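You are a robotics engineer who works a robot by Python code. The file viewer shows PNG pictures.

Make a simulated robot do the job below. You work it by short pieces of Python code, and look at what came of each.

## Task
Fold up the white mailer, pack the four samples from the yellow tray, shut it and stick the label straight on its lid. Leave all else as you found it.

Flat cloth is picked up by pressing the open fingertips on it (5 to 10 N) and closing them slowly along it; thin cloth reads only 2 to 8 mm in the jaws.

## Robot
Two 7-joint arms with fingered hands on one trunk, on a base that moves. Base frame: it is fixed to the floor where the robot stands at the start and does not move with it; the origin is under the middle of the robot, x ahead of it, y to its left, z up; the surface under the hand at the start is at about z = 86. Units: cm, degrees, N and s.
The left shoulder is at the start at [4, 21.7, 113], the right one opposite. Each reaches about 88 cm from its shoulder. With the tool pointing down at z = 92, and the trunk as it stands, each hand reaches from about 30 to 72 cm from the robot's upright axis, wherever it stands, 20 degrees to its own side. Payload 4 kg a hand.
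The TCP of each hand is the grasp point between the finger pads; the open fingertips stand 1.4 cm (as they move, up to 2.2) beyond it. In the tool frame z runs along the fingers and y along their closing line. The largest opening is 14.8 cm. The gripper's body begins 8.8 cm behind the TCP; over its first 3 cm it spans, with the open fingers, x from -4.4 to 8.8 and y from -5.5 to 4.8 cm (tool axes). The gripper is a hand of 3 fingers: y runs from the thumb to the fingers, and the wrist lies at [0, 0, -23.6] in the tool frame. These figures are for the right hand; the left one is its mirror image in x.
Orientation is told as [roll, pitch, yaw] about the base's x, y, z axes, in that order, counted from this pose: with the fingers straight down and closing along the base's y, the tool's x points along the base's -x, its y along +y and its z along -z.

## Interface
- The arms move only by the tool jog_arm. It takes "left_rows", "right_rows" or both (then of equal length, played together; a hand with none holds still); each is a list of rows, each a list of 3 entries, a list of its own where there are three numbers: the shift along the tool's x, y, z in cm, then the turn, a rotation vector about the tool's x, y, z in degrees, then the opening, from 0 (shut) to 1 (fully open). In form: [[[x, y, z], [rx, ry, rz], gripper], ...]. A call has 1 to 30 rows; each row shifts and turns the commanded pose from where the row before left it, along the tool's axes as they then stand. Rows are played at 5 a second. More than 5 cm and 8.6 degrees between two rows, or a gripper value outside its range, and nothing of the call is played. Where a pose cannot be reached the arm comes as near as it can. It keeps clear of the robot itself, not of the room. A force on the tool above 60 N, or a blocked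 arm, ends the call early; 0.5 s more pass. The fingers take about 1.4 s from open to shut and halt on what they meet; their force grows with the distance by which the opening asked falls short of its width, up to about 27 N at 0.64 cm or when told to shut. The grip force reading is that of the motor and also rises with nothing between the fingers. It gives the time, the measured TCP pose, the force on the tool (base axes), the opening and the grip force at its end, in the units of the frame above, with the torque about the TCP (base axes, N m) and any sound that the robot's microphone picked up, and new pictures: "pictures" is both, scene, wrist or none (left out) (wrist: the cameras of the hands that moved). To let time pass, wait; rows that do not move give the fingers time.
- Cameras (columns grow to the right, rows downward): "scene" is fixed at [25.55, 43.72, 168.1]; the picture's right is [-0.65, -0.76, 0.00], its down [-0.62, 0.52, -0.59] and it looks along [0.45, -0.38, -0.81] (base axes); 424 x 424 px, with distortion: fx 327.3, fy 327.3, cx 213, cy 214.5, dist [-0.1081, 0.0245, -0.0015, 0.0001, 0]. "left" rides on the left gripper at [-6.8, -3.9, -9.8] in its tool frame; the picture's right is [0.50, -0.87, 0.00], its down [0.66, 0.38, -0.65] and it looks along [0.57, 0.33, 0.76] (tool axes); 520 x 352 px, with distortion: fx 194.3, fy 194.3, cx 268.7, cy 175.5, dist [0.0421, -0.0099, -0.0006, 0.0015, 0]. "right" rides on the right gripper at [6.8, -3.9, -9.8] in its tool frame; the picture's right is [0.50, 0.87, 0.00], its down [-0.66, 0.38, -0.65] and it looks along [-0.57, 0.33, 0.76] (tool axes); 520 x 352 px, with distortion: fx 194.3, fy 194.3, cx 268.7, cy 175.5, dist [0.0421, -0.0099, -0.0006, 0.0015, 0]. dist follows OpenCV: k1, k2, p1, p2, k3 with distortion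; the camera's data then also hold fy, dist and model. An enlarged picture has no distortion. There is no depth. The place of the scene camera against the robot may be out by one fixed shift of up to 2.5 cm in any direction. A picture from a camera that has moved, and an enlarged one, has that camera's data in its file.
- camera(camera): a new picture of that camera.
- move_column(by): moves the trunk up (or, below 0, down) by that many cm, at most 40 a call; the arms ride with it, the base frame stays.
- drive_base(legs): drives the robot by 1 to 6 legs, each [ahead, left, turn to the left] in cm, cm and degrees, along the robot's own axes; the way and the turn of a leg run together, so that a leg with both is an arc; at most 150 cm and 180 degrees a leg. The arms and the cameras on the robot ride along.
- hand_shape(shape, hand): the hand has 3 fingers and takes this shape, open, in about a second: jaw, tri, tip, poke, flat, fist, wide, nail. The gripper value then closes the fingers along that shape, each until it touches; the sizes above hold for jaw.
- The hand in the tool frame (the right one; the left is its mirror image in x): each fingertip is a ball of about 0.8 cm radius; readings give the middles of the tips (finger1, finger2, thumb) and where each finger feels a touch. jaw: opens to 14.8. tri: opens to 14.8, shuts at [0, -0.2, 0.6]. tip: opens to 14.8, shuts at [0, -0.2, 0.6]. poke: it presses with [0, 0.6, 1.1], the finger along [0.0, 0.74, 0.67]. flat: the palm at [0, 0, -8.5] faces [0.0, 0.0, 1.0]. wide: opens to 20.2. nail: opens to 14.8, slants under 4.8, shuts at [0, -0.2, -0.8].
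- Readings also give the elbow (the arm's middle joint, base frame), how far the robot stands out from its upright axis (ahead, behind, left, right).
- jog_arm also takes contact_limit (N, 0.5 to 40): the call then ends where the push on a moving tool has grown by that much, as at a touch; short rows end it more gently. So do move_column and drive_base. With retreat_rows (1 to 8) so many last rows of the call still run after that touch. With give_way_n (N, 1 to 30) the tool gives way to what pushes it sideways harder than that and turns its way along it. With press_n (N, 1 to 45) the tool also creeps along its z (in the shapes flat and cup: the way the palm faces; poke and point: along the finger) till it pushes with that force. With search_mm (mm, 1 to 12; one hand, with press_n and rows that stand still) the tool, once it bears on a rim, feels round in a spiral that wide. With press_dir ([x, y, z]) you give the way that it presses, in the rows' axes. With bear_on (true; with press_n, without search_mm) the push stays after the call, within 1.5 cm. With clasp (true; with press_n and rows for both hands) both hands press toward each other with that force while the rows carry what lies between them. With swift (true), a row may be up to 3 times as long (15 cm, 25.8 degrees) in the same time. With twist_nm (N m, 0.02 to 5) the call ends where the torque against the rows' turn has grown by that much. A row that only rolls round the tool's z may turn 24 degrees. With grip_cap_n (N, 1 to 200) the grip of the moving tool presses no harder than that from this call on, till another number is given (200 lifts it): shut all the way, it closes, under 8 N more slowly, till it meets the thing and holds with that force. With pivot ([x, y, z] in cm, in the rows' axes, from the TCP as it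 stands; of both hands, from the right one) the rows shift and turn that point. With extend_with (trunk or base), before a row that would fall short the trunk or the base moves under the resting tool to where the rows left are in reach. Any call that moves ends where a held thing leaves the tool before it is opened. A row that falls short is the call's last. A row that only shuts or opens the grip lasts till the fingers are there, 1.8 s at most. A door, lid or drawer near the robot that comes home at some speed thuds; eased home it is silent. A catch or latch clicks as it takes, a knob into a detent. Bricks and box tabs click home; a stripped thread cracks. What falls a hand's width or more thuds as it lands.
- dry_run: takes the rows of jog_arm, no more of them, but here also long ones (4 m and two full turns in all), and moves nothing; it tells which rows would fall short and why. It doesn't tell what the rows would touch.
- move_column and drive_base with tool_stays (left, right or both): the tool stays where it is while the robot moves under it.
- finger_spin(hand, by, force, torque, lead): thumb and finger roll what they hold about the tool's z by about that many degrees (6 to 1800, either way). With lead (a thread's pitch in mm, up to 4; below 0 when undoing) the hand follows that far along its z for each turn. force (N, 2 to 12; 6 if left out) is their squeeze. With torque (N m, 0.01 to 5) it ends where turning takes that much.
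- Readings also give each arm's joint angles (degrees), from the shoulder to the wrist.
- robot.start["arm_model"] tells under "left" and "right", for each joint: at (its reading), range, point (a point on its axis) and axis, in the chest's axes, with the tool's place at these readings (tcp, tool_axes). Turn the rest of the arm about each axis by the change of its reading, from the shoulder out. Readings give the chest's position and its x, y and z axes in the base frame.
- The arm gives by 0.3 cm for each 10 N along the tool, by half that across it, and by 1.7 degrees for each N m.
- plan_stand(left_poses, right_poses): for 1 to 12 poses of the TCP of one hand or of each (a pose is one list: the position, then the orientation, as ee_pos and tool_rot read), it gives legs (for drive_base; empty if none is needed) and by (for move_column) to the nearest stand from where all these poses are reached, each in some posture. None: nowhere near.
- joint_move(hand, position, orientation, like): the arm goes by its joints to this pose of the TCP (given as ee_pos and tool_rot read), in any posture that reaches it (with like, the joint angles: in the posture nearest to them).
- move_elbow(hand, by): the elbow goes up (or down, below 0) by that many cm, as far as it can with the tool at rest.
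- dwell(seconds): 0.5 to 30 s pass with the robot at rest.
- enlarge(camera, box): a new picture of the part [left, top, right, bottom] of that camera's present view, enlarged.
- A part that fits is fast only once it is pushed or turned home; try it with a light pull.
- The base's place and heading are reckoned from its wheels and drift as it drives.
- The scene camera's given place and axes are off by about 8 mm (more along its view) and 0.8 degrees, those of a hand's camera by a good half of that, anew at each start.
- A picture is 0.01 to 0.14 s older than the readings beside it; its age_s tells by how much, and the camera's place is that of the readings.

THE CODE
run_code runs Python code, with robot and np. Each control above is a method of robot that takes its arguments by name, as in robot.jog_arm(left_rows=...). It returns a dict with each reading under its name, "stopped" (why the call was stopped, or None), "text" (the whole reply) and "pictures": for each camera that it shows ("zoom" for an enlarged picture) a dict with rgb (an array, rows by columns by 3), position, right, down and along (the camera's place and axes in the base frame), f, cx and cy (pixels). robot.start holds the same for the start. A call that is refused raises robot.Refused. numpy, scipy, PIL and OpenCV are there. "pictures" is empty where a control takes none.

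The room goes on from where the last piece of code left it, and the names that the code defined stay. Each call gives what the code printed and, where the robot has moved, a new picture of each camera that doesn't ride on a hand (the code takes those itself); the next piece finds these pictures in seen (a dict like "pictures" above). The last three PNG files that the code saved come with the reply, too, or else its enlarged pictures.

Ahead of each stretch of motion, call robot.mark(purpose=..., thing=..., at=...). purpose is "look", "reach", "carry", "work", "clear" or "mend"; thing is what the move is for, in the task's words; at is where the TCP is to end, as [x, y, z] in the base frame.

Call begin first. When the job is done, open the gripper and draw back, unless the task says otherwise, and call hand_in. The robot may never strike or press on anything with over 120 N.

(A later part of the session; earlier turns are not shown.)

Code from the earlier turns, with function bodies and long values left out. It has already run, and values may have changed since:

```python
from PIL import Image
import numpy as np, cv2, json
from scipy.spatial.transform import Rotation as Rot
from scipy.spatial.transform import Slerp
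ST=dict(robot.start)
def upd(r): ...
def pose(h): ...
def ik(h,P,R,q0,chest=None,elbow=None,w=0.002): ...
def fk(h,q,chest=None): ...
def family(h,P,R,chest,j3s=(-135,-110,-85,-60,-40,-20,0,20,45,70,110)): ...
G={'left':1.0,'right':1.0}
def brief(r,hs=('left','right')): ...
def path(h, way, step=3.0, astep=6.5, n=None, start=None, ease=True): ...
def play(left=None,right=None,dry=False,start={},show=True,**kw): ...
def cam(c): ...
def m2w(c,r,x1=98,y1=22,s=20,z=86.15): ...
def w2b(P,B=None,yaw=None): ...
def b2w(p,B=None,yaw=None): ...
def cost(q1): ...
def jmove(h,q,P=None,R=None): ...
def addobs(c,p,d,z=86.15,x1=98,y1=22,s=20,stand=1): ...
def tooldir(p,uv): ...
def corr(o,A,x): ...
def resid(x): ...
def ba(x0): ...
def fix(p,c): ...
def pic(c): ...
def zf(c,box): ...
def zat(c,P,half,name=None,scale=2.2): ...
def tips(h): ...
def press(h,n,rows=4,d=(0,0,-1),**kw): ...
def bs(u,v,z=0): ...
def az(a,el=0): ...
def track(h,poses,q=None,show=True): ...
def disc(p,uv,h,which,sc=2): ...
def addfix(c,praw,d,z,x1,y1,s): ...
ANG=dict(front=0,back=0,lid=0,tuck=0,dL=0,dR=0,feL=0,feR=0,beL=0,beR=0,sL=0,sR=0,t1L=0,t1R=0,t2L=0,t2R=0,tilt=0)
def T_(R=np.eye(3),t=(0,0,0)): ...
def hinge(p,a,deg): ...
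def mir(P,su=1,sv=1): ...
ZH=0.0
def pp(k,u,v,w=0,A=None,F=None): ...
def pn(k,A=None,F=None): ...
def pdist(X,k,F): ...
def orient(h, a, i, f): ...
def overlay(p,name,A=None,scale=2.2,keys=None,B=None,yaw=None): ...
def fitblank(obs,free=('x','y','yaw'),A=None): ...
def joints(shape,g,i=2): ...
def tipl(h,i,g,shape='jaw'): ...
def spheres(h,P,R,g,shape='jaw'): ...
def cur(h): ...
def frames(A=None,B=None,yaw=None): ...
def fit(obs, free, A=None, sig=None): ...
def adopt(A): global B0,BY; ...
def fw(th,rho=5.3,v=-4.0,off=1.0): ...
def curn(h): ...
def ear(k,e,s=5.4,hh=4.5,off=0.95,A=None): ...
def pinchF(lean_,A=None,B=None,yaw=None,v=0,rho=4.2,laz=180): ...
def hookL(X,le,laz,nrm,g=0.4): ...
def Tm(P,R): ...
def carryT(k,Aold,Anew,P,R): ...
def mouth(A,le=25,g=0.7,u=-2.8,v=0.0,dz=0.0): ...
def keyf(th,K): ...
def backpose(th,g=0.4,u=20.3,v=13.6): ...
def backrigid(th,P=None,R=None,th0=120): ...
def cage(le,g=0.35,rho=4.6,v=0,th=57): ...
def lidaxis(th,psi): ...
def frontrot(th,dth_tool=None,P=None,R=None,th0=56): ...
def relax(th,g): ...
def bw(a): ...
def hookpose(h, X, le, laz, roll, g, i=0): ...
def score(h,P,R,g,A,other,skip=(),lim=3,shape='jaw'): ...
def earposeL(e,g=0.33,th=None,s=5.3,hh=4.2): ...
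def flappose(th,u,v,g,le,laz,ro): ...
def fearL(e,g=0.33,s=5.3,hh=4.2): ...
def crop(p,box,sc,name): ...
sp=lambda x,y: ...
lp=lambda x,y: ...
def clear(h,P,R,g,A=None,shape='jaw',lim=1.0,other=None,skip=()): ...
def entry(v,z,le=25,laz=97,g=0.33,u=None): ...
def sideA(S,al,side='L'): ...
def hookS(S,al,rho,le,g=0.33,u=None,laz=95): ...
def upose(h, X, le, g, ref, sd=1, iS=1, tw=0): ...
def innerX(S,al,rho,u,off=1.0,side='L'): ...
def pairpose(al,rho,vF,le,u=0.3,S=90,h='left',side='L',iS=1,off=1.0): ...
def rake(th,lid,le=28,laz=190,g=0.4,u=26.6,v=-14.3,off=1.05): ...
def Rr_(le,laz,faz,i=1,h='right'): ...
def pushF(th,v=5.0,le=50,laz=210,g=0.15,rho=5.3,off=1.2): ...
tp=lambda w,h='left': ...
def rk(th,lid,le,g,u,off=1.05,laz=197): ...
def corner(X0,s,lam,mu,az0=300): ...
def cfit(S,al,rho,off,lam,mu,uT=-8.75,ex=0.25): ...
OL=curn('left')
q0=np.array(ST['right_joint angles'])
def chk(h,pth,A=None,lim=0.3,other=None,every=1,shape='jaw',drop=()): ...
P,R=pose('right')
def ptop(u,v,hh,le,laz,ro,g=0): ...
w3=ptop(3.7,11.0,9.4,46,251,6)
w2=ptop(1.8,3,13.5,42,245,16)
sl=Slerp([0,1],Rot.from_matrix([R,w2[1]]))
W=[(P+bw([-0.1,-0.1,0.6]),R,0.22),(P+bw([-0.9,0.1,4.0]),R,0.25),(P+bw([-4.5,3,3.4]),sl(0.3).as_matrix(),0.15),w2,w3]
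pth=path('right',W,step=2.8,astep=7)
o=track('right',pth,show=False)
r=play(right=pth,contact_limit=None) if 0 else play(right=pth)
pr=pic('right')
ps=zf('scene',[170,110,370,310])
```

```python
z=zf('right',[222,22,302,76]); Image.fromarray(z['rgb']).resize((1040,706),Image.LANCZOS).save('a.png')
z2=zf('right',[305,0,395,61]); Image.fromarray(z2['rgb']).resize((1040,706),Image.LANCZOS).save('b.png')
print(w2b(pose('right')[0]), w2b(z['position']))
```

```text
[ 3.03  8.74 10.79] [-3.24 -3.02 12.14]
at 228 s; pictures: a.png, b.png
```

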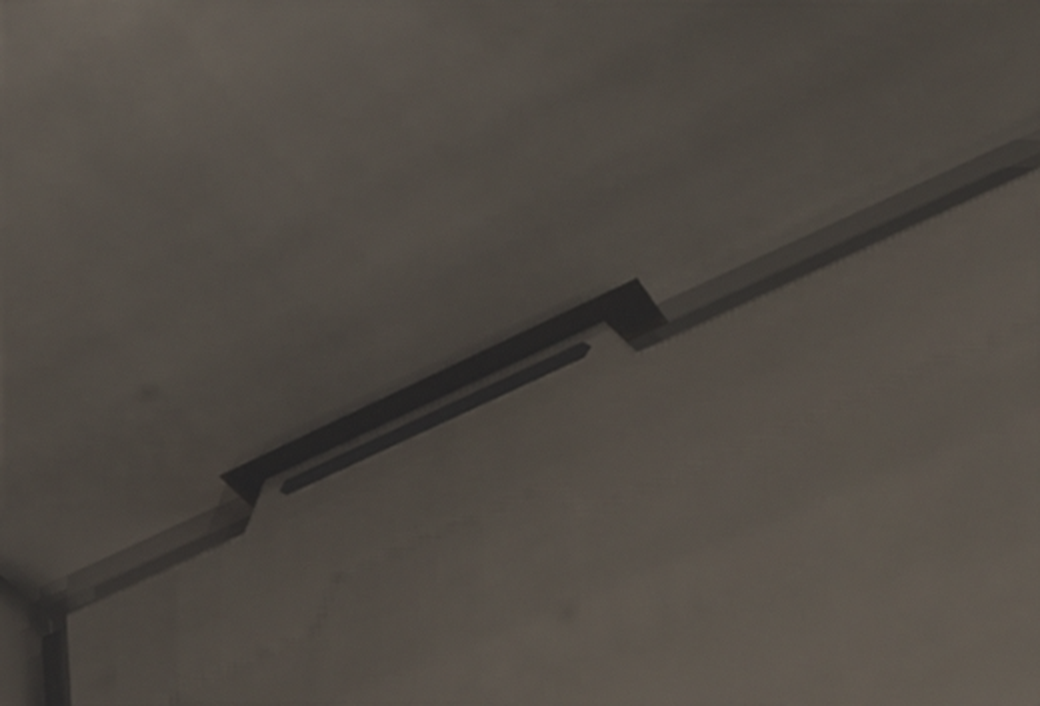

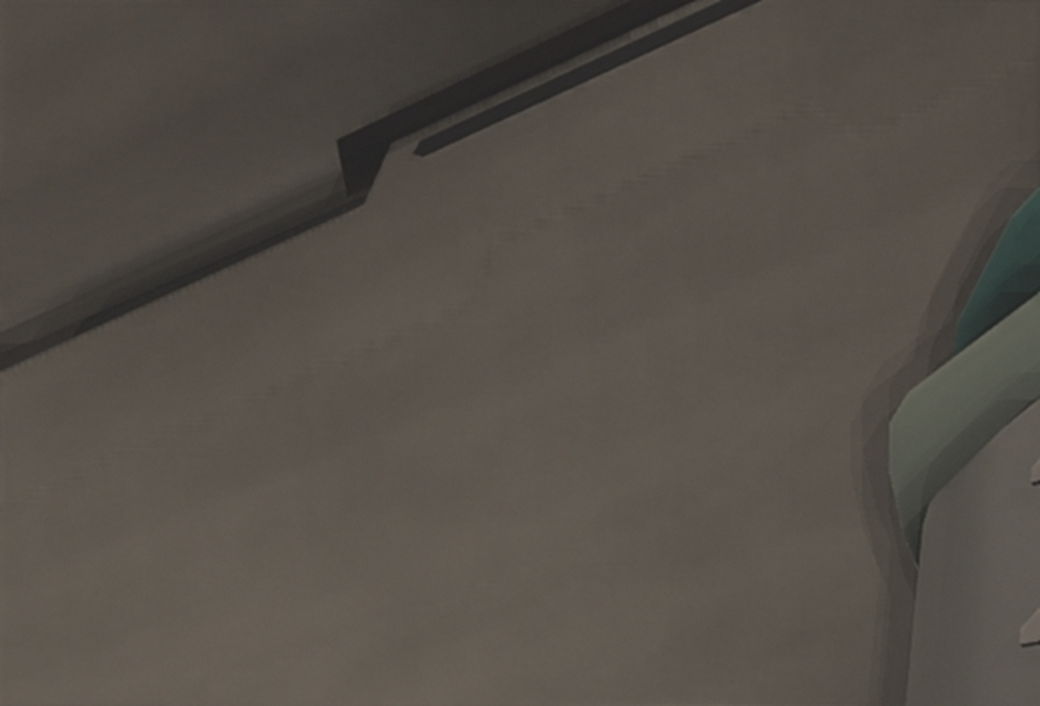

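```python
OL=curn('left')
for u,le,laz,ro in((3.7,46,251,6),(3.7,40,251,6),(3.7,35,250,10),(4.5,42,245,20),(4.5,38,240,30),(3.0,44,258,0),(4.2,50,250,10)):
    w=ptop(u,11.1,7.9,le,laz,ro); w1=ptop(u,10.9,9.3,le,laz,ro)
    c=clear('right',*w,lim=0.5,other=OL); print((u,le,laz,ro),{k:v for k,v in c.items() if k[-2:] not in('sL','tL','iL')})
    play(right=path('right',[w1,w],step=1.0,astep=4),dry=True)
```

```text
(3.7, 46, 251, 6) {'tip0-beL': 0.4, 'tip2-beL': 0.5, 'f0-hand': 0.3}
right hand would fall short: row 4, 5, 6 (row 4: the arm would meet the robot's body; short by 0.6 cm and 1.0 degrees; another posture of the arm reaches the last pose; with extend_with the robot looks for a place from which the rows are in reach)
right fingertips at the last pose, as now bent (base frame): [[59.4, 3.0, 93.8], [60.4, 3.2, 94.5], [60.3, 2.4, 93.8]]
(3.7, 40, 251, 6) {'tip0-beL': 0.4}
every row is in reach
right fingertips at the last pose, as now bent (base frame): [[59.4, 3.0, 93.8], [60.4, 3.3, 94.4], [60.3, 2.4, 93.8]]
(3.7, 35, 250, 10) {'tip0-beL': 0.4, 'f0-hand': 0.1, 'palm-hand': 0.2, 'wrist-hand': 0.2}
every row is in reach
right fingertips at the last pose, as now bent (base frame): [[59.4, 3.1, 93.9], [60.5, 3.3, 94.4], [60.3, 2.4, 93.8]]
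(4.5, 42, 245, 20) {'f1-lid': 0.5, 'tip0-beL': 0.4, 'tip2-beL': 0.5, 'f1-dL': 0.4, 'f0-hand': 0.1, 'palm-hand': 0.5}
every row is in reach
right fingertips at the last pose, as now bent (base frame): [[60.3, 3.0, 93.9], [61.4, 2.9, 94.4], [61.0, 2.2, 93.7]]
(4.5, 38, 240, 30) {'f1-lid': -0.3, 'tip0-beL': 0.5, 'f1-dL': -0.3, 'f0-hand': -0.3, 'palm-hand': -0.3, 'wrist-hand': -0.8}
every row is in reach
right fingertips at the last pose, as now bent (base frame): [[60.4, 3.2, 94.0], [61.5, 2.8, 94.4], [60.8, 2.2, 93.7]]
(3.0, 44, 258, 0) {'tip2-beL': 0.5, 'f0-hand': 0.1}
every row is in reach
right fingertips at the last pose, as now bent (base frame): [[58.8, 3.1, 93.8], [59.6, 3.5, 94.5], [59.7, 2.7, 93.8]]
(4.2, 50, 250, 10) {'tip0-beL': 0.3, 'tip2-beL': 0.4}
right hand would fall short: row 2, 3, 4 (row 2: the arm would meet the robot's body; short by 0.6 cm and 1.0 degrees; another posture of the arm reaches the last pose; with extend_with the robot looks for a place from which the rows are in reach)
right fingertips at the last pose, as now bent (base frame): [[60.0, 3.0, 93.8], [60.9, 3.0, 94.5], [60.8, 2.3, 93.7]]
at 228 s; pictures: scene
```

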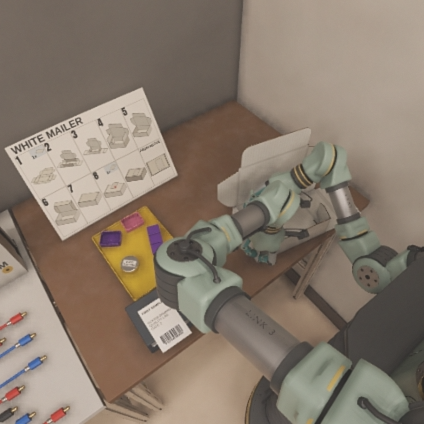

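```python
w=ptop(3.7,11.55,8.95,39,252,4); w1=ptop(3.6,10.9,9.8,40,252,5)
pth=path('right',[w1,w],step=1.2,astep=4); print(clear('right',*w,lim=0.5,other=OL),tp(w,'right'))
rr=play(right=path('right',[w1,w,ptop(3.7,11.55,7.2,39,252,4)],step=1.2,astep=4),dry=True)
if 'every row' in rr['text']:
    robot.mark(purpose='work',thing='white mailer: press the left inner wall down, tabs into slots',at=w[0].round(1).tolist())
    r=play(right=pth)
    if not r['stopped']:
        r=press('right',22,rows=10); brief(r,['left']); print(ST['right_fingertips'],w2b(pose('right')[0]))
    pr=pic('right'); overlay(pr,'a.png',scale=2.2)
```

```text
{'f0-tL': 0.4, 'tip0-tL': 0.3, 'tip2-tL': 0.2, 'tip2-iL': 0.4, 'f0-hand': 0.2, 'palm-hand': 0.5} [[2.9, 11.5, 8.7], [3.9, 12.1, 9.5], [4.2, 11.0, 8.7]]
every row is in reach
right fingertips at the last pose, as now bent (base frame): [[59.5, 3.4, 93.1], [60.5, 3.7, 93.7], [60.5, 2.8, 93.1]]
t 230.2 stopped: None
  right [60.14, 3.01, 95.59] [24.4, -31.4, 17.0] F [0.0, 0.4, -0.1] gap 0.0 grip 14.0 q [32.4, -13.9, 2.7, 88.8, 157.0, 124.3, 27.3] elbow [26.42, -6.76, 102.38]
  > left_touch: [[-0.32, 0.44, 0.35], [0.57, 0.45, 0.31], [0.01, -0.78, 0.31]]
  > right joints allow a turn about the tool's z of: [0.0, -200.0]
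  > stops so far: 2
t 232.8 stopped: None
  right [60.21, 2.85, 94.97] [24.1, -32.5, 17.1] F [2.2, -2.1, 20.9] gap 0.0 grip 13.8 q [32.0, -14.5, 4.0, 88.1, 157.7, 122.1, 26.4] elbow [26.52, -6.27, 102.3]
  > left_mean force: [0.61, 1.08, 3.03]
  > left_touch: [[-0.37, 0.42, 0.27], [0.7, 0.5, 0.29], [0.05, -0.69, 0.32]]
  > right_mean force: [1.99, -1.87, 17.25]
  > right_touch: [-, -, [0.25, -0.18, 0.82]]
  > right joints allow a turn about the tool's z of: [0.0, -200.0]
  > stops so far: 2
t 232.8 stopped: None
  left [49.91, 5.66, 90.17] [3.8, 0.7, -104.1] F [1.4, 1.7, 3.1] gap 2.1 grip 26.6 q [76.6, 13.7, -102.8, 92.2, -134.4, 88.9, -131.7] elbow [43.99, 32.18, 121.85]
  > left_mean force: [0.61, 1.08, 3.03]
  > left_touch: [[-0.37, 0.42, 0.27], [0.7, 0.5, 0.29], [0.05, -0.69, 0.32]]
  > right_mean force: [1.99, -1.87, 17.25]
  > right_touch: [-, -, [0.25, -0.18, 0.82]]
  > right joints allow a turn about the tool's z of: [0.0, -200.0]
  > stops so far: 2
[[0.67, 0.59, 0.61], [-0.49, 0.56, 0.72], [-0.07, -0.32, 0.53]] [ 3.76 10.97  8.79]
at 233 s; pictures: scene, a.png
```

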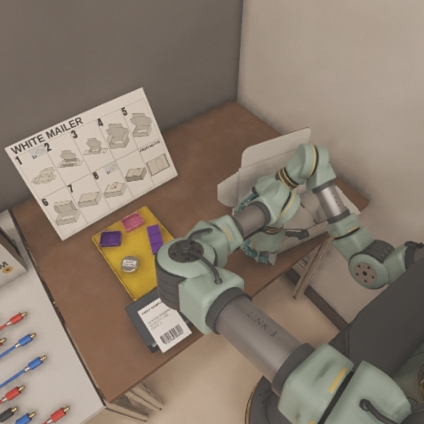

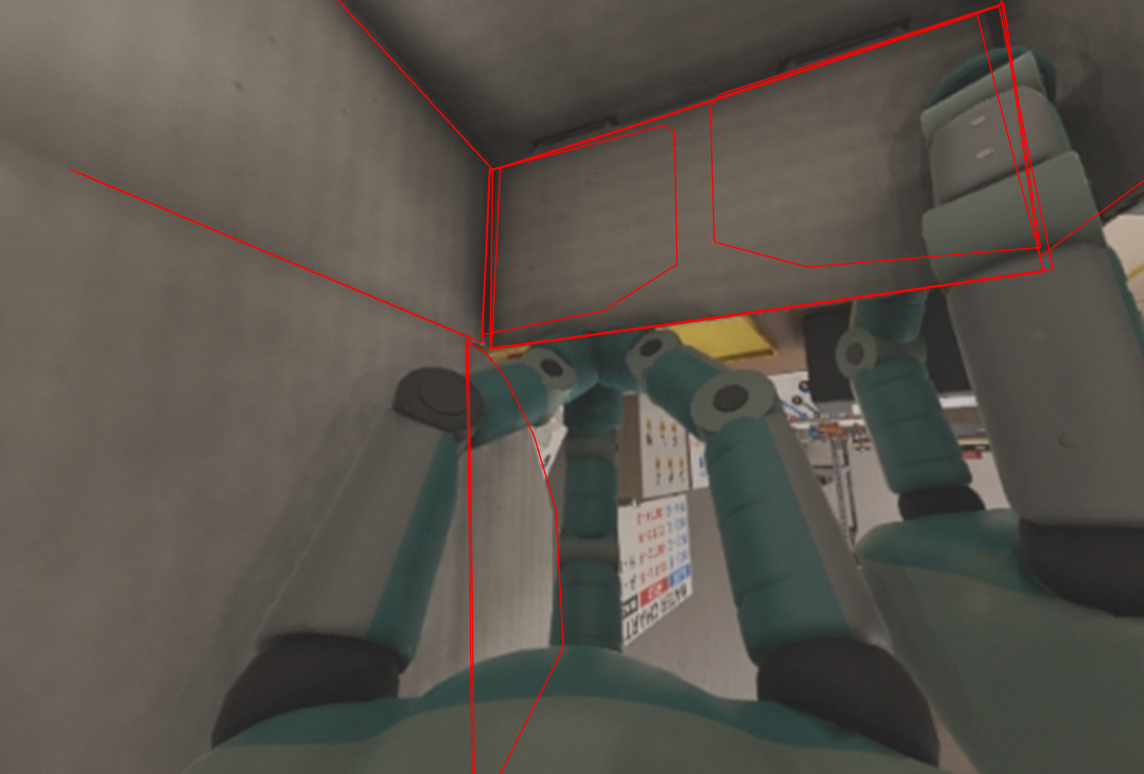

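```python
z=zf('right',[228,35,300,84]); Image.fromarray(z['rgb']).resize((1040,706),Image.LANCZOS).save('a.png')
z2=zf('right',[340,0,430,61]); Image.fromarray(z2['rgb']).resize((1040,706),Image.LANCZOS).save('b.png')
z3=zf('left',[225,165,305,220]); Image.fromarray(z3['rgb']).resize((1040,706),Image.LANCZOS).save('c.png')
P,R=pose('right'); print(w2b(P+R@np.array(ST['right_fingertips'][2])), ST['right_torque'], w2b(z['position']))
print(r['text'])
```

```text
[ 4.14 11.11  8.31] [0.02, -0.07, -0.01] [-1.18 -1.18 11.46]
t: 232.8
left_ee_pos: [49.91, 5.66, 90.17]
left_tool_rot: [3.8, 0.7, -104.1]
left_ft_force: [1.4, 1.7, 3.1]
left_mean force: [0.61, 1.08, 3.03]
left_torque: [0.01, -0.02, 0.05]
left_finger_gap: 2.1
left_grasp_force: 26.6
left_shape: jaw
left_fingertips: [[-0.85, 0.41, 0.22], [1.19, 0.5, 0.21], [-0.01, -1.23, 0.17]]
left_touch: [[-0.37, 0.42, 0.27], [0.7, 0.5, 0.29], [0.05, -0.69, 0.32]]
left_joint angles: [76.6, 13.7, -102.8, 92.2, -134.4, 88.9, -131.7]
left_elbow: [43.99, 32.18, 121.85]
right_ee_pos: [60.21, 2.85, 94.97]
right_tool_rot: [24.1, -32.5, 17.1]
right_ft_force: [2.2, -2.1, 20.9]
right_mean force: [1.99, -1.87, 17.25]
right_torque: [0.02, -0.07, -0.01]
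right_finger_gap: 0.0
right_grasp_force: 13.8
right_shape: jaw
right_fingertips: [[0.67, 0.59, 0.61], [-0.49, 0.56, 0.72], [-0.07, -0.32, 0.53]]
right_touch: [-, -, [0.25, -0.18, 0.82]]
right_joint angles: [32.0, -14.5, 4.0, 88.1, 157.7, 122.1, 26.4]
right_elbow: [26.52, -6.27, 102.3]
right joints allow a turn about the tool's z of: [0.0, -200.0]
trunk travel left (down, up): [-47.7, 2.8]
robot x, y, heading: [2.19, 8.39, -5.5]
stands out: [60.8, 27.6, 34.0, 28.4]
chest position: [2.62, 8.63, 130.71]
chest axes: [[0.9953, -0.0969, -0.0025], [0.0969, 0.9953, -0.0001], [0.0025, -0.0001, 1.0]]
stops so far: 2
at 233 s; pictures: a.png, b.png, c.png
```

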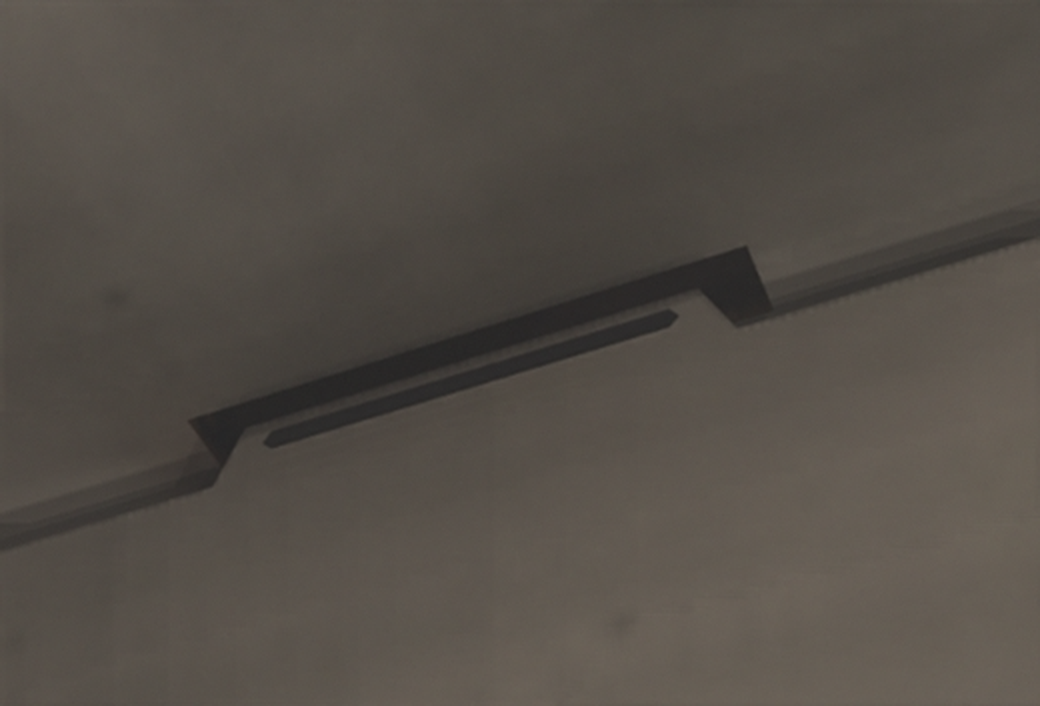

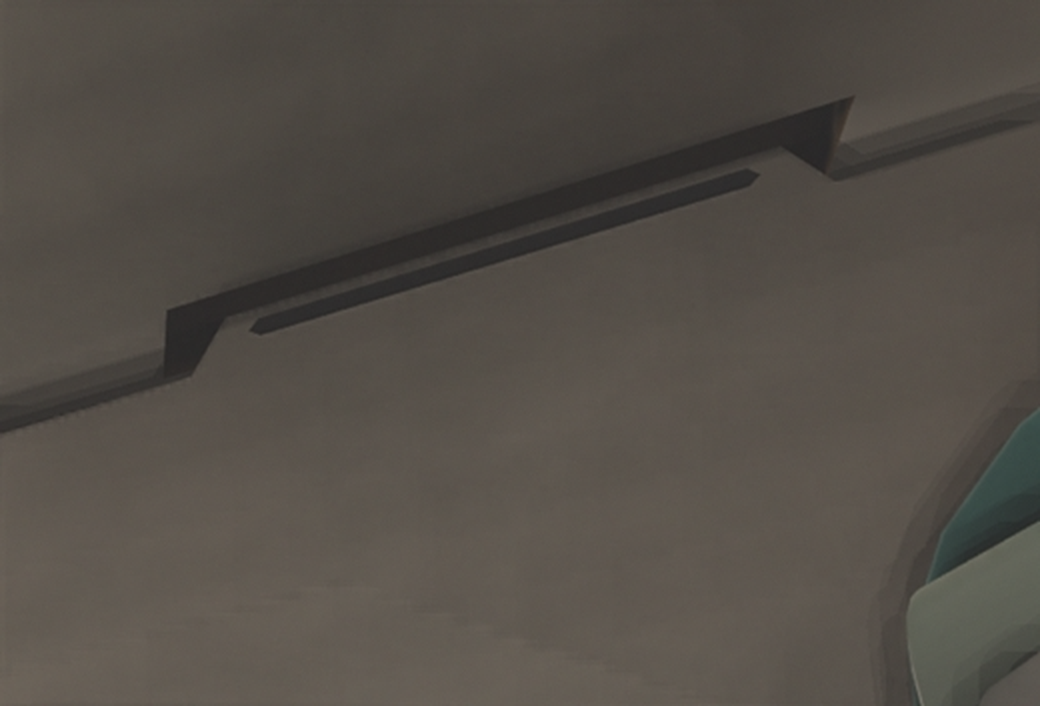

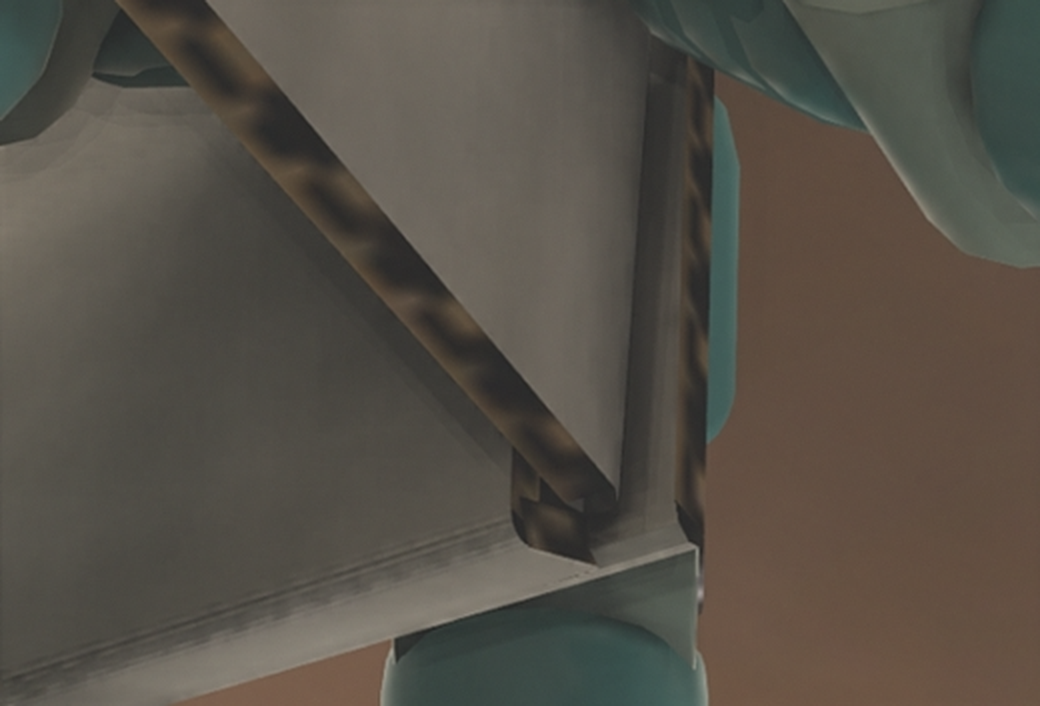

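```python
print({k:v for k,v in ST.items() if k not in r and k not in('text','pictures','arm_model')})
im=z['rgb'].astype(float); im=np.clip((im-25)*3.2,0,255).astype(np.uint8); Image.fromarray(im).resize((1300,882),Image.LANCZOS).save('a.png')
im=z2['rgb'].astype(float); im=np.clip((im-25)*3.2,0,255).astype(np.uint8); Image.fromarray(im).resize((1300,882),Image.LANCZOS).save('b.png')
```

```text
{'right_still pressing with': 5, "left joints allow a turn about the tool's z of": [50.0, -320.0], 'left hand out of reach, approached as far as the arm can': 'row 6 (row 6: the arm is stretched; short by 0.2 cm and 0.0 degrees)', 'stopped in row 1 (right hand)': 'the arm was blocked (hand on something outside); the commanded pose is now the measured one', 'stopped in row 2 (right hand)': 'the held thing left the tool; the commanded pose is now the measured one', 'left_still pressing with': 25, 'stopped in row 9 (left hand)': "the force on the tool changed by as much as was asked; the commanded pose now lies on the row's line, as far along as the tool got", 'right hand out of reach, approached as far as the arm can': "row 17 (row 17: the arm would meet the robot's body; short by 0.7 cm and 1.0 degrees)", 'stopped in row 17 (right hand)': "the arm was blocked (arm near the robot's body); the commanded pose is now the measured one"}
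at 233 s; pictures: a.png, b.png
```

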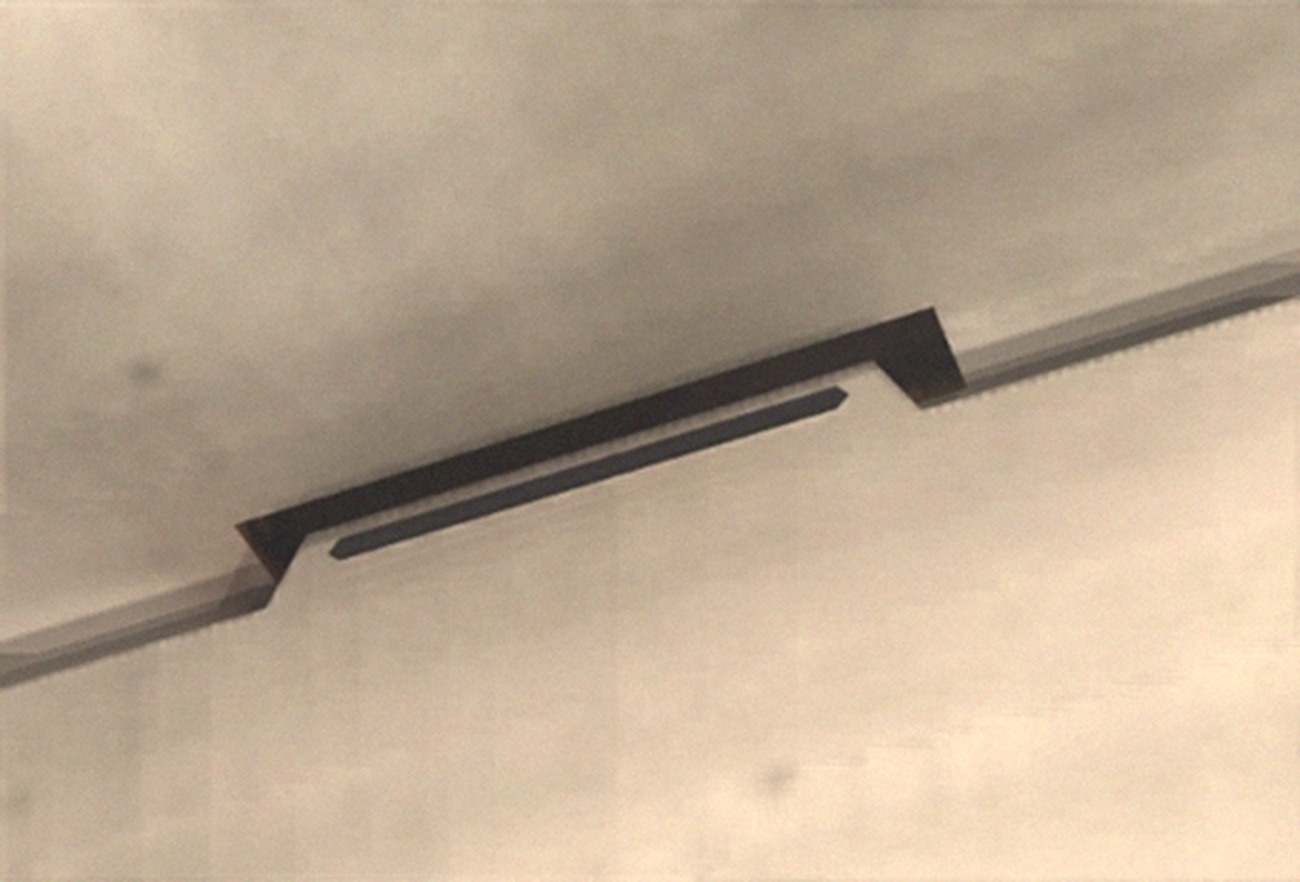

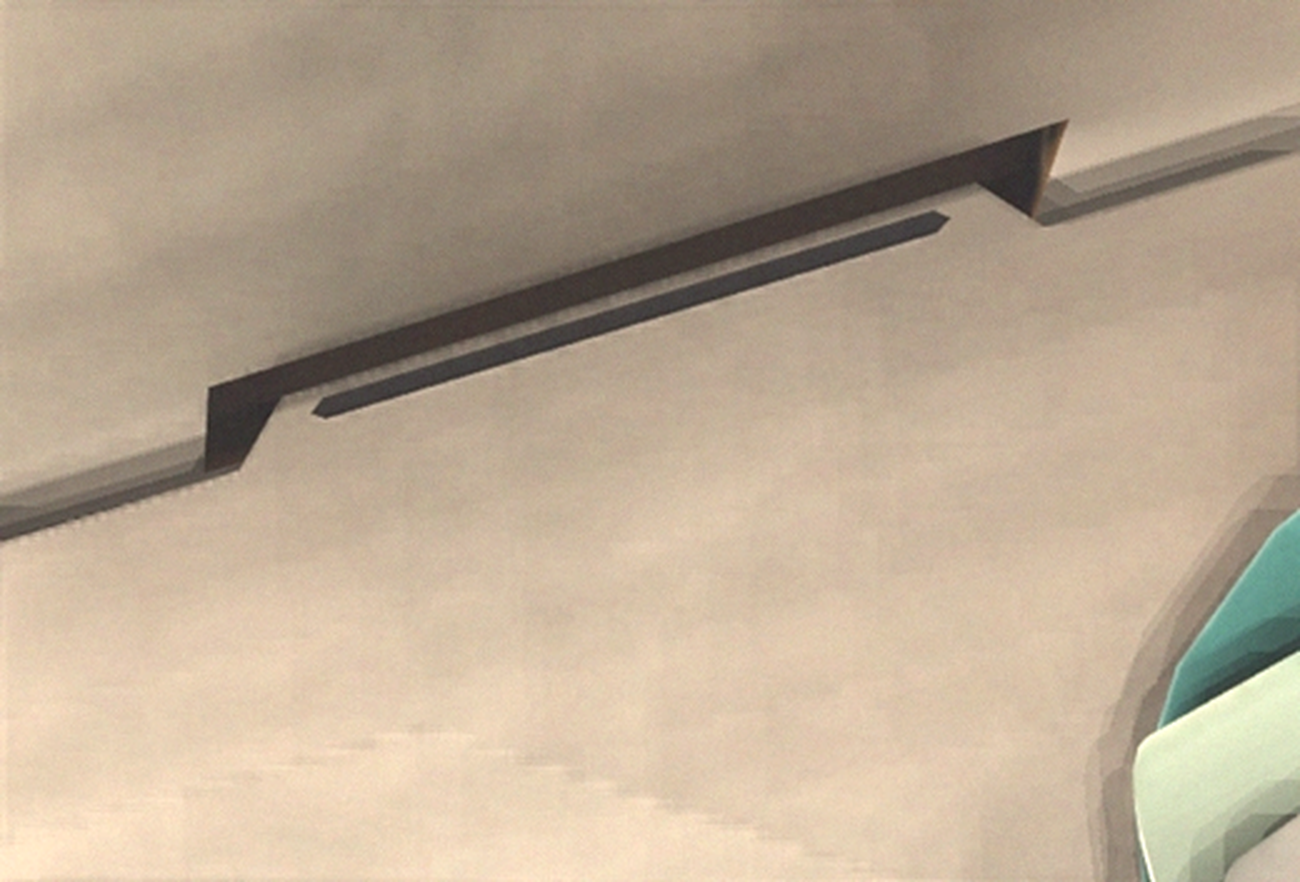

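```python
def hold(h,rows=2,g=None,**kw):
    if g is not None: G[h]=g
    r=upd(robot.jog_arm(**{h+'_rows':[[[0,0,0],[0,0,0],G[h]]]*rows},**kw)); brief(r,[h]); return r
def snd(r): return [l for l in r['text'].split('\n') if any(k in l.lower() for k in('click','sound','heard','thud','crack'))]
r=press('right',32,rows=6,bear_on=True,grip_cap_n=200); print(snd(r),w2b(pose('right')[0]),ST['right_fingertips'])
if not snd(r):
    r=hold('left',4,grip_cap_n=12); print(snd(r),w2b(pose('right')[0]),ST['right_fingertips'],ST['left_fingertips'],ST['right_ft_force'])
def bz(c,box,name,k=3.0):
    z=zf(c,box); im=z['rgb'].astype(float); lo,hi=np.percentile(im,[0.5,99]); im=np.clip((im-lo)/(hi-lo)*255,0,255).astype(np.uint8); Image.fromarray(im).resize((1040,int(1040*im.shape[0]/im.shape[1])),Image.LANCZOS).save(name); return z
z=bz('right',[228,35,300,84],'a.png'); z3=bz('left',[225,165,305,220],'c.png')
```

```text
t 234.6 stopped: None
  right [60.31, 2.75, 94.72] [24.2, -33.0, 17.1] F [4.5, -4.2, 32.3] gap 0.0 grip 26.9 q [31.9, -14.1, 3.7, 87.5, 159.2, 120.5, 27.2] elbow [26.2, -6.81, 102.16]
  > left_mean force: [1.12, 2.23, 2.54]
  > left_touch: [[-0.27, 0.31, 0.3], [0.64, 0.49, 0.35], [0.07, -0.67, 0.32]]
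  > right_mean force: [3.82, -3.31, 28.41]
  > right_still pressing with: 32
  > right_touch: [-, -, [0.26, -0.03, 0.77]]
  > right joints allow a turn about the tool's z of: [0.0, -200.0]
  > stops so far: 2
[] [ 3.89 10.9   8.54] [[0.51, 0.72, 0.55], [-0.55, 0.73, 0.71], [-0.03, -0.07, 0.34]]
t 235.9 stopped: None
  left [49.83, 5.58, 90.25] [3.9, 0.7, -104.1] F [1.1, 1.4, 3.0] gap 2.04 grip 12.1 q [76.6, 13.7, -102.7, 92.1, -134.4, 88.8, -131.9] elbow [43.99, 32.18, 121.85]
  > left_mean force: [1.06, 2.14, 2.96]
  > left_touch: [[-0.28, 0.51, 0.29], [0.67, 0.43, 0.33], [0.01, -0.67, 0.27]]
  > right_mean force: [4.01, -2.34, 30.26]
  > right_still pressing with: 32
  > left joints allow a turn about the tool's z of: [50.0, -320.0]
  > stops so far: 2
[] [ 3.92 11.03  8.55] [[0.51, 0.72, 0.55], [-0.55, 0.73, 0.71], [-0.02, 0.05, 0.25]] [[-0.75, 0.54, 0.33], [1.17, 0.48, 0.27], [0.01, -1.29, 0.28]] [3.6, -1.5, 30.2]
at 236 s; pictures: scene, a.png, c.png
```

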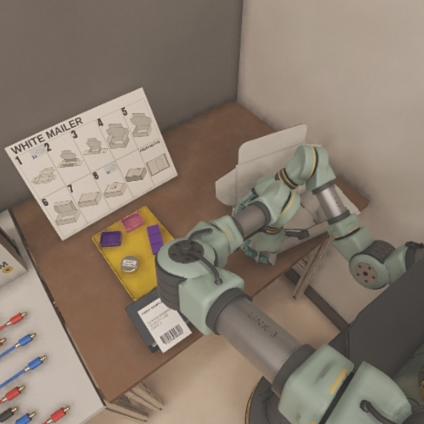

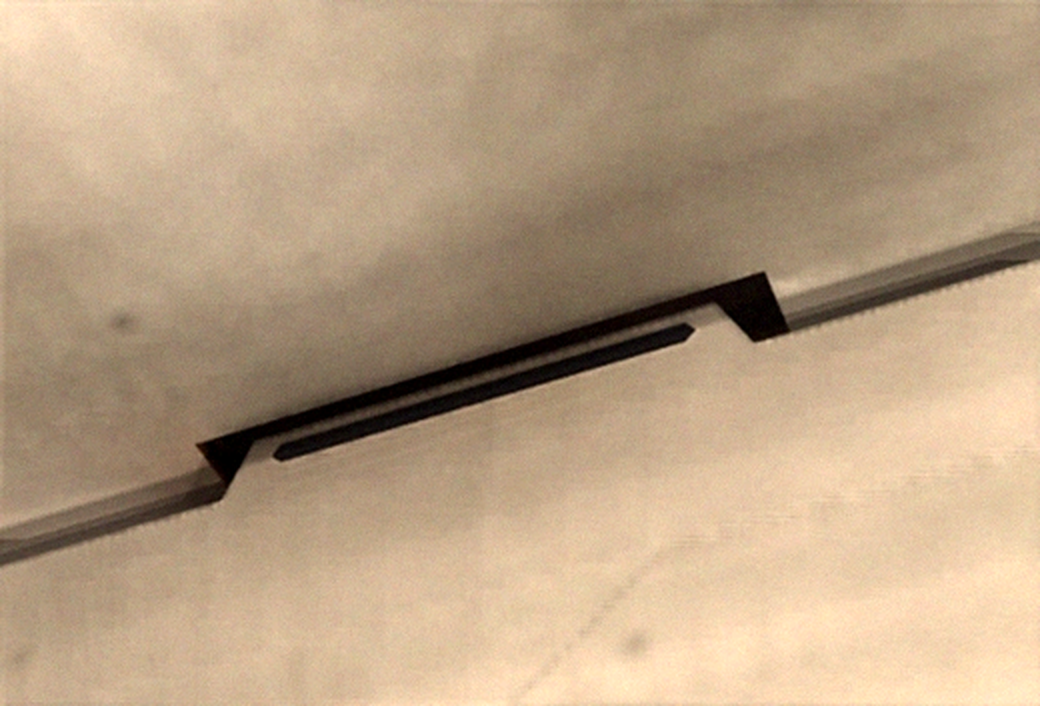

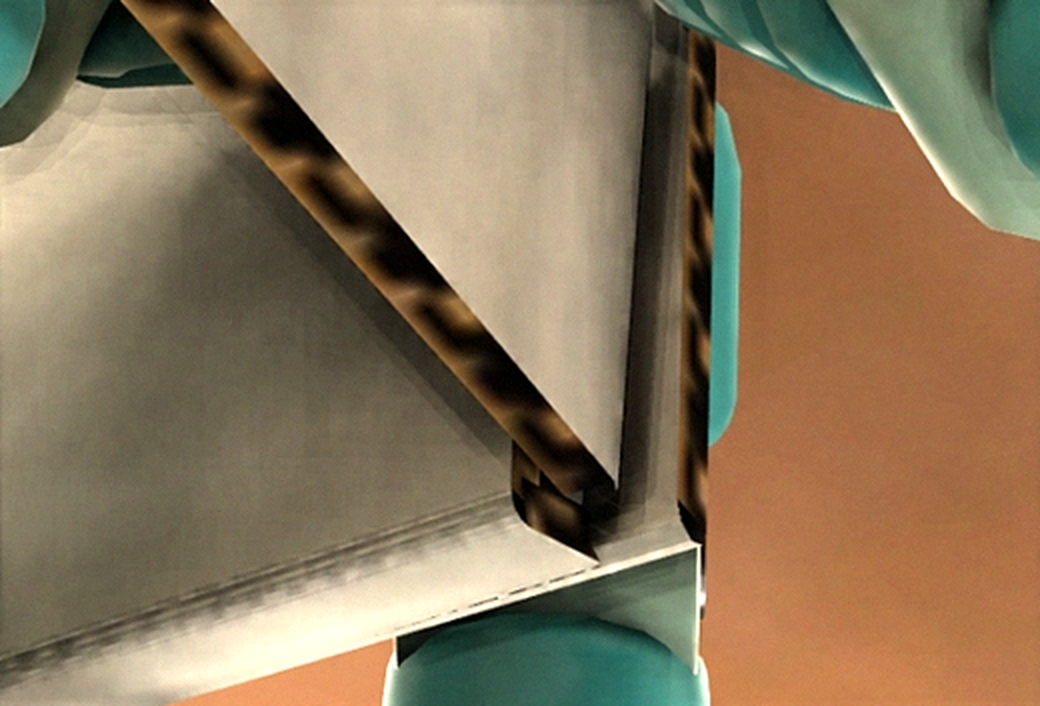

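```python
P,R=pose('right'); print(w2b(P+R@np.array(ST['right_fingertips'][2])), ZH)
ps=zf('scene',[170,110,370,310]); overlay(ps,'a.png',A=dict(back=82,lid=5),scale=2.2)
pr=pic('right'); overlay(pr,'b.png',A=dict(back=82,lid=5),scale=2.2)
z=bz('right',[190,60,290,170],'c.png')
```

```text
[ 3.96 11.22  8.39] 0.0
at 236 s; pictures: a.png, b.png, c.png
```

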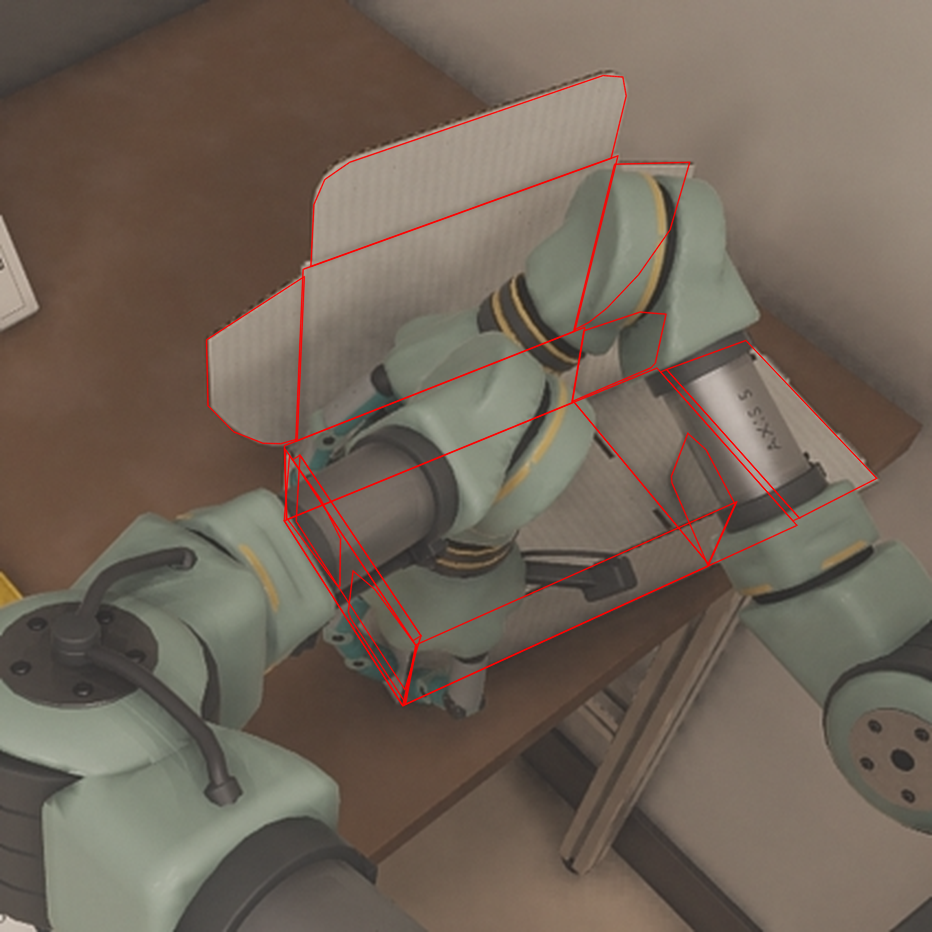

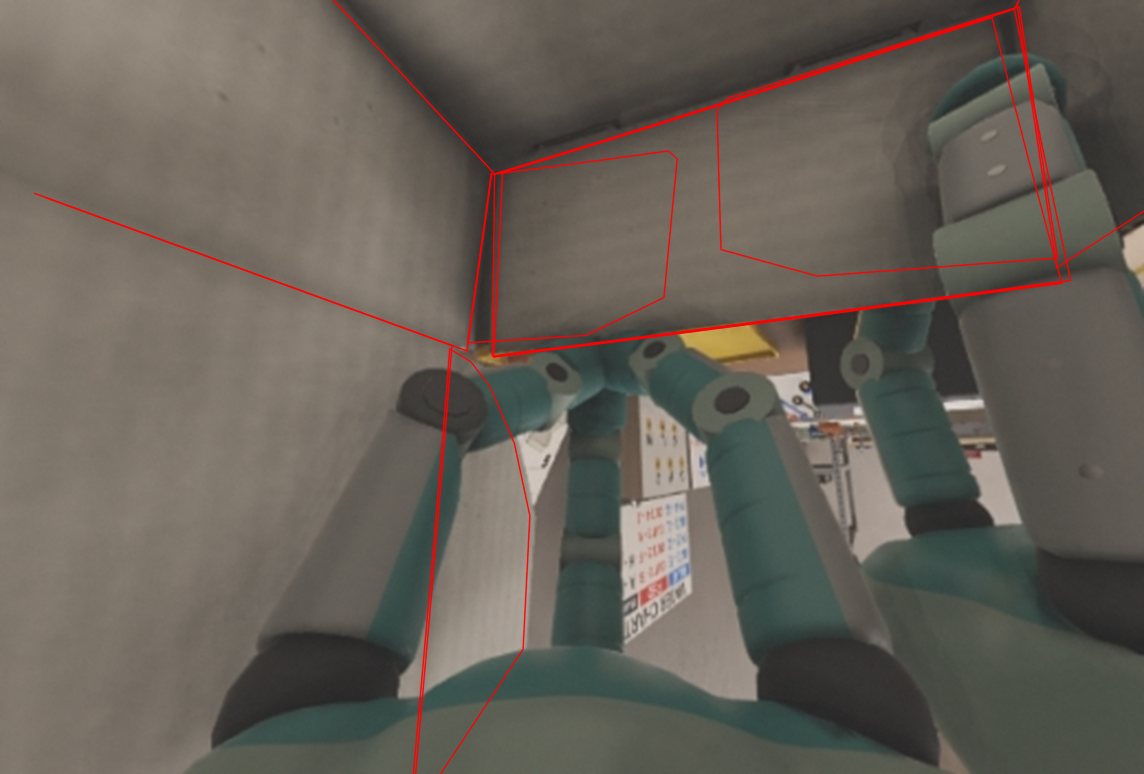

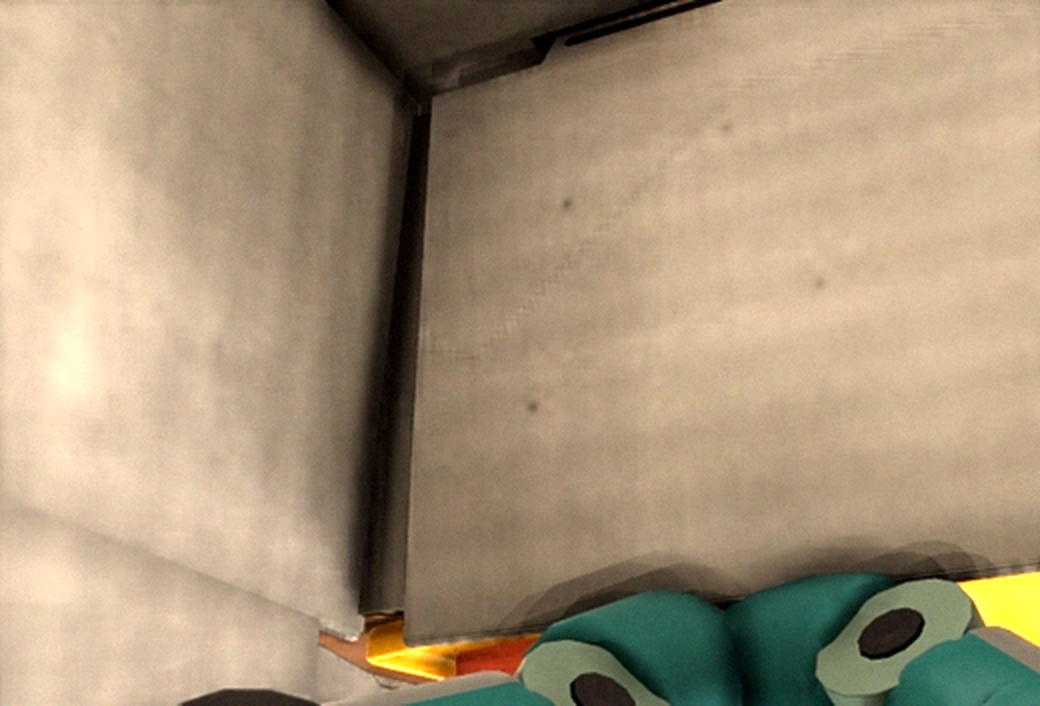

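```python
ANG.update(back=82)
r=press('right',42,rows=6,bear_on=True); print(snd(r),w2b(pose('right')[0]),ST['right_fingertips'])
if not snd(r):
    r=hold('left',4,grip_cap_n=6); print(snd(r),w2b(pose('right')[0]),ST['right_fingertips'],ST['left_fingertips'],ST['right_ft_force'])
z=bz('right',[228,35,300,84],'a.png'); z3=bz('left',[225,165,305,220],'c.png')
```

```text
t 237.8 stopped: None
  right [60.47, 2.75, 94.63] [24.3, -33.3, 17.2] F [6.6, -2.8, 40.9] gap 0.0 grip 26.8 q [31.8, -14.3, 4.2, 87.1, 159.6, 119.7, 26.8] elbow [26.3, -6.45, 102.19]
  > left_mean force: [1.83, 1.74, 2.78]
  > left_touch: [[-0.27, 0.55, 0.24], [0.73, 0.5, 0.3], [0.09, -0.67, 0.33]]
  > right_mean force: [5.96, -1.79, 39.22]
  > right_still pressing with: 42
  > right joints allow a turn about the tool's z of: [0.0, -200.0]
  > stops so far: 2
[] [ 4.04 10.93  8.45] [[0.53, 0.72, 0.63], [-0.43, 0.77, 0.67], [0.07, 0.09, 0.42]]
t 239.1 stopped: None
  left [49.76, 5.67, 90.18] [4.0, 0.8, -104.2] F [1.3, 1.5, 2.1] gap 2.02 grip 6.2 q [76.5, 13.7, -102.7, 92.0, -134.4, 88.8, -131.9] elbow [43.99, 32.18, 121.85]
  > left_mean force: [1.57, 2.4, 3.0]
  > left_touch: [[-0.27, 0.56, 0.37], [0.71, 0.61, 0.38], [0.03, -0.73, 0.43]]
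  > right_mean force: [6.39, -1.62, 40.67]
  > right_still pressing with: 42
  > left joints allow a turn about the tool's z of: [50.0, -320.0]
  > stops so far: 2
[] [ 4.03 10.95  8.44] [[0.53, 0.72, 0.63], [-0.43, 0.77, 0.67], [0.07, 0.09, 0.42]] [[-0.9, 0.48, 0.35], [1.32, 0.55, 0.34], [0.01, -1.45, 0.34]] [6.7, -1.6, 40.0]
at 239 s; pictures: scene, a.png, c.png
```

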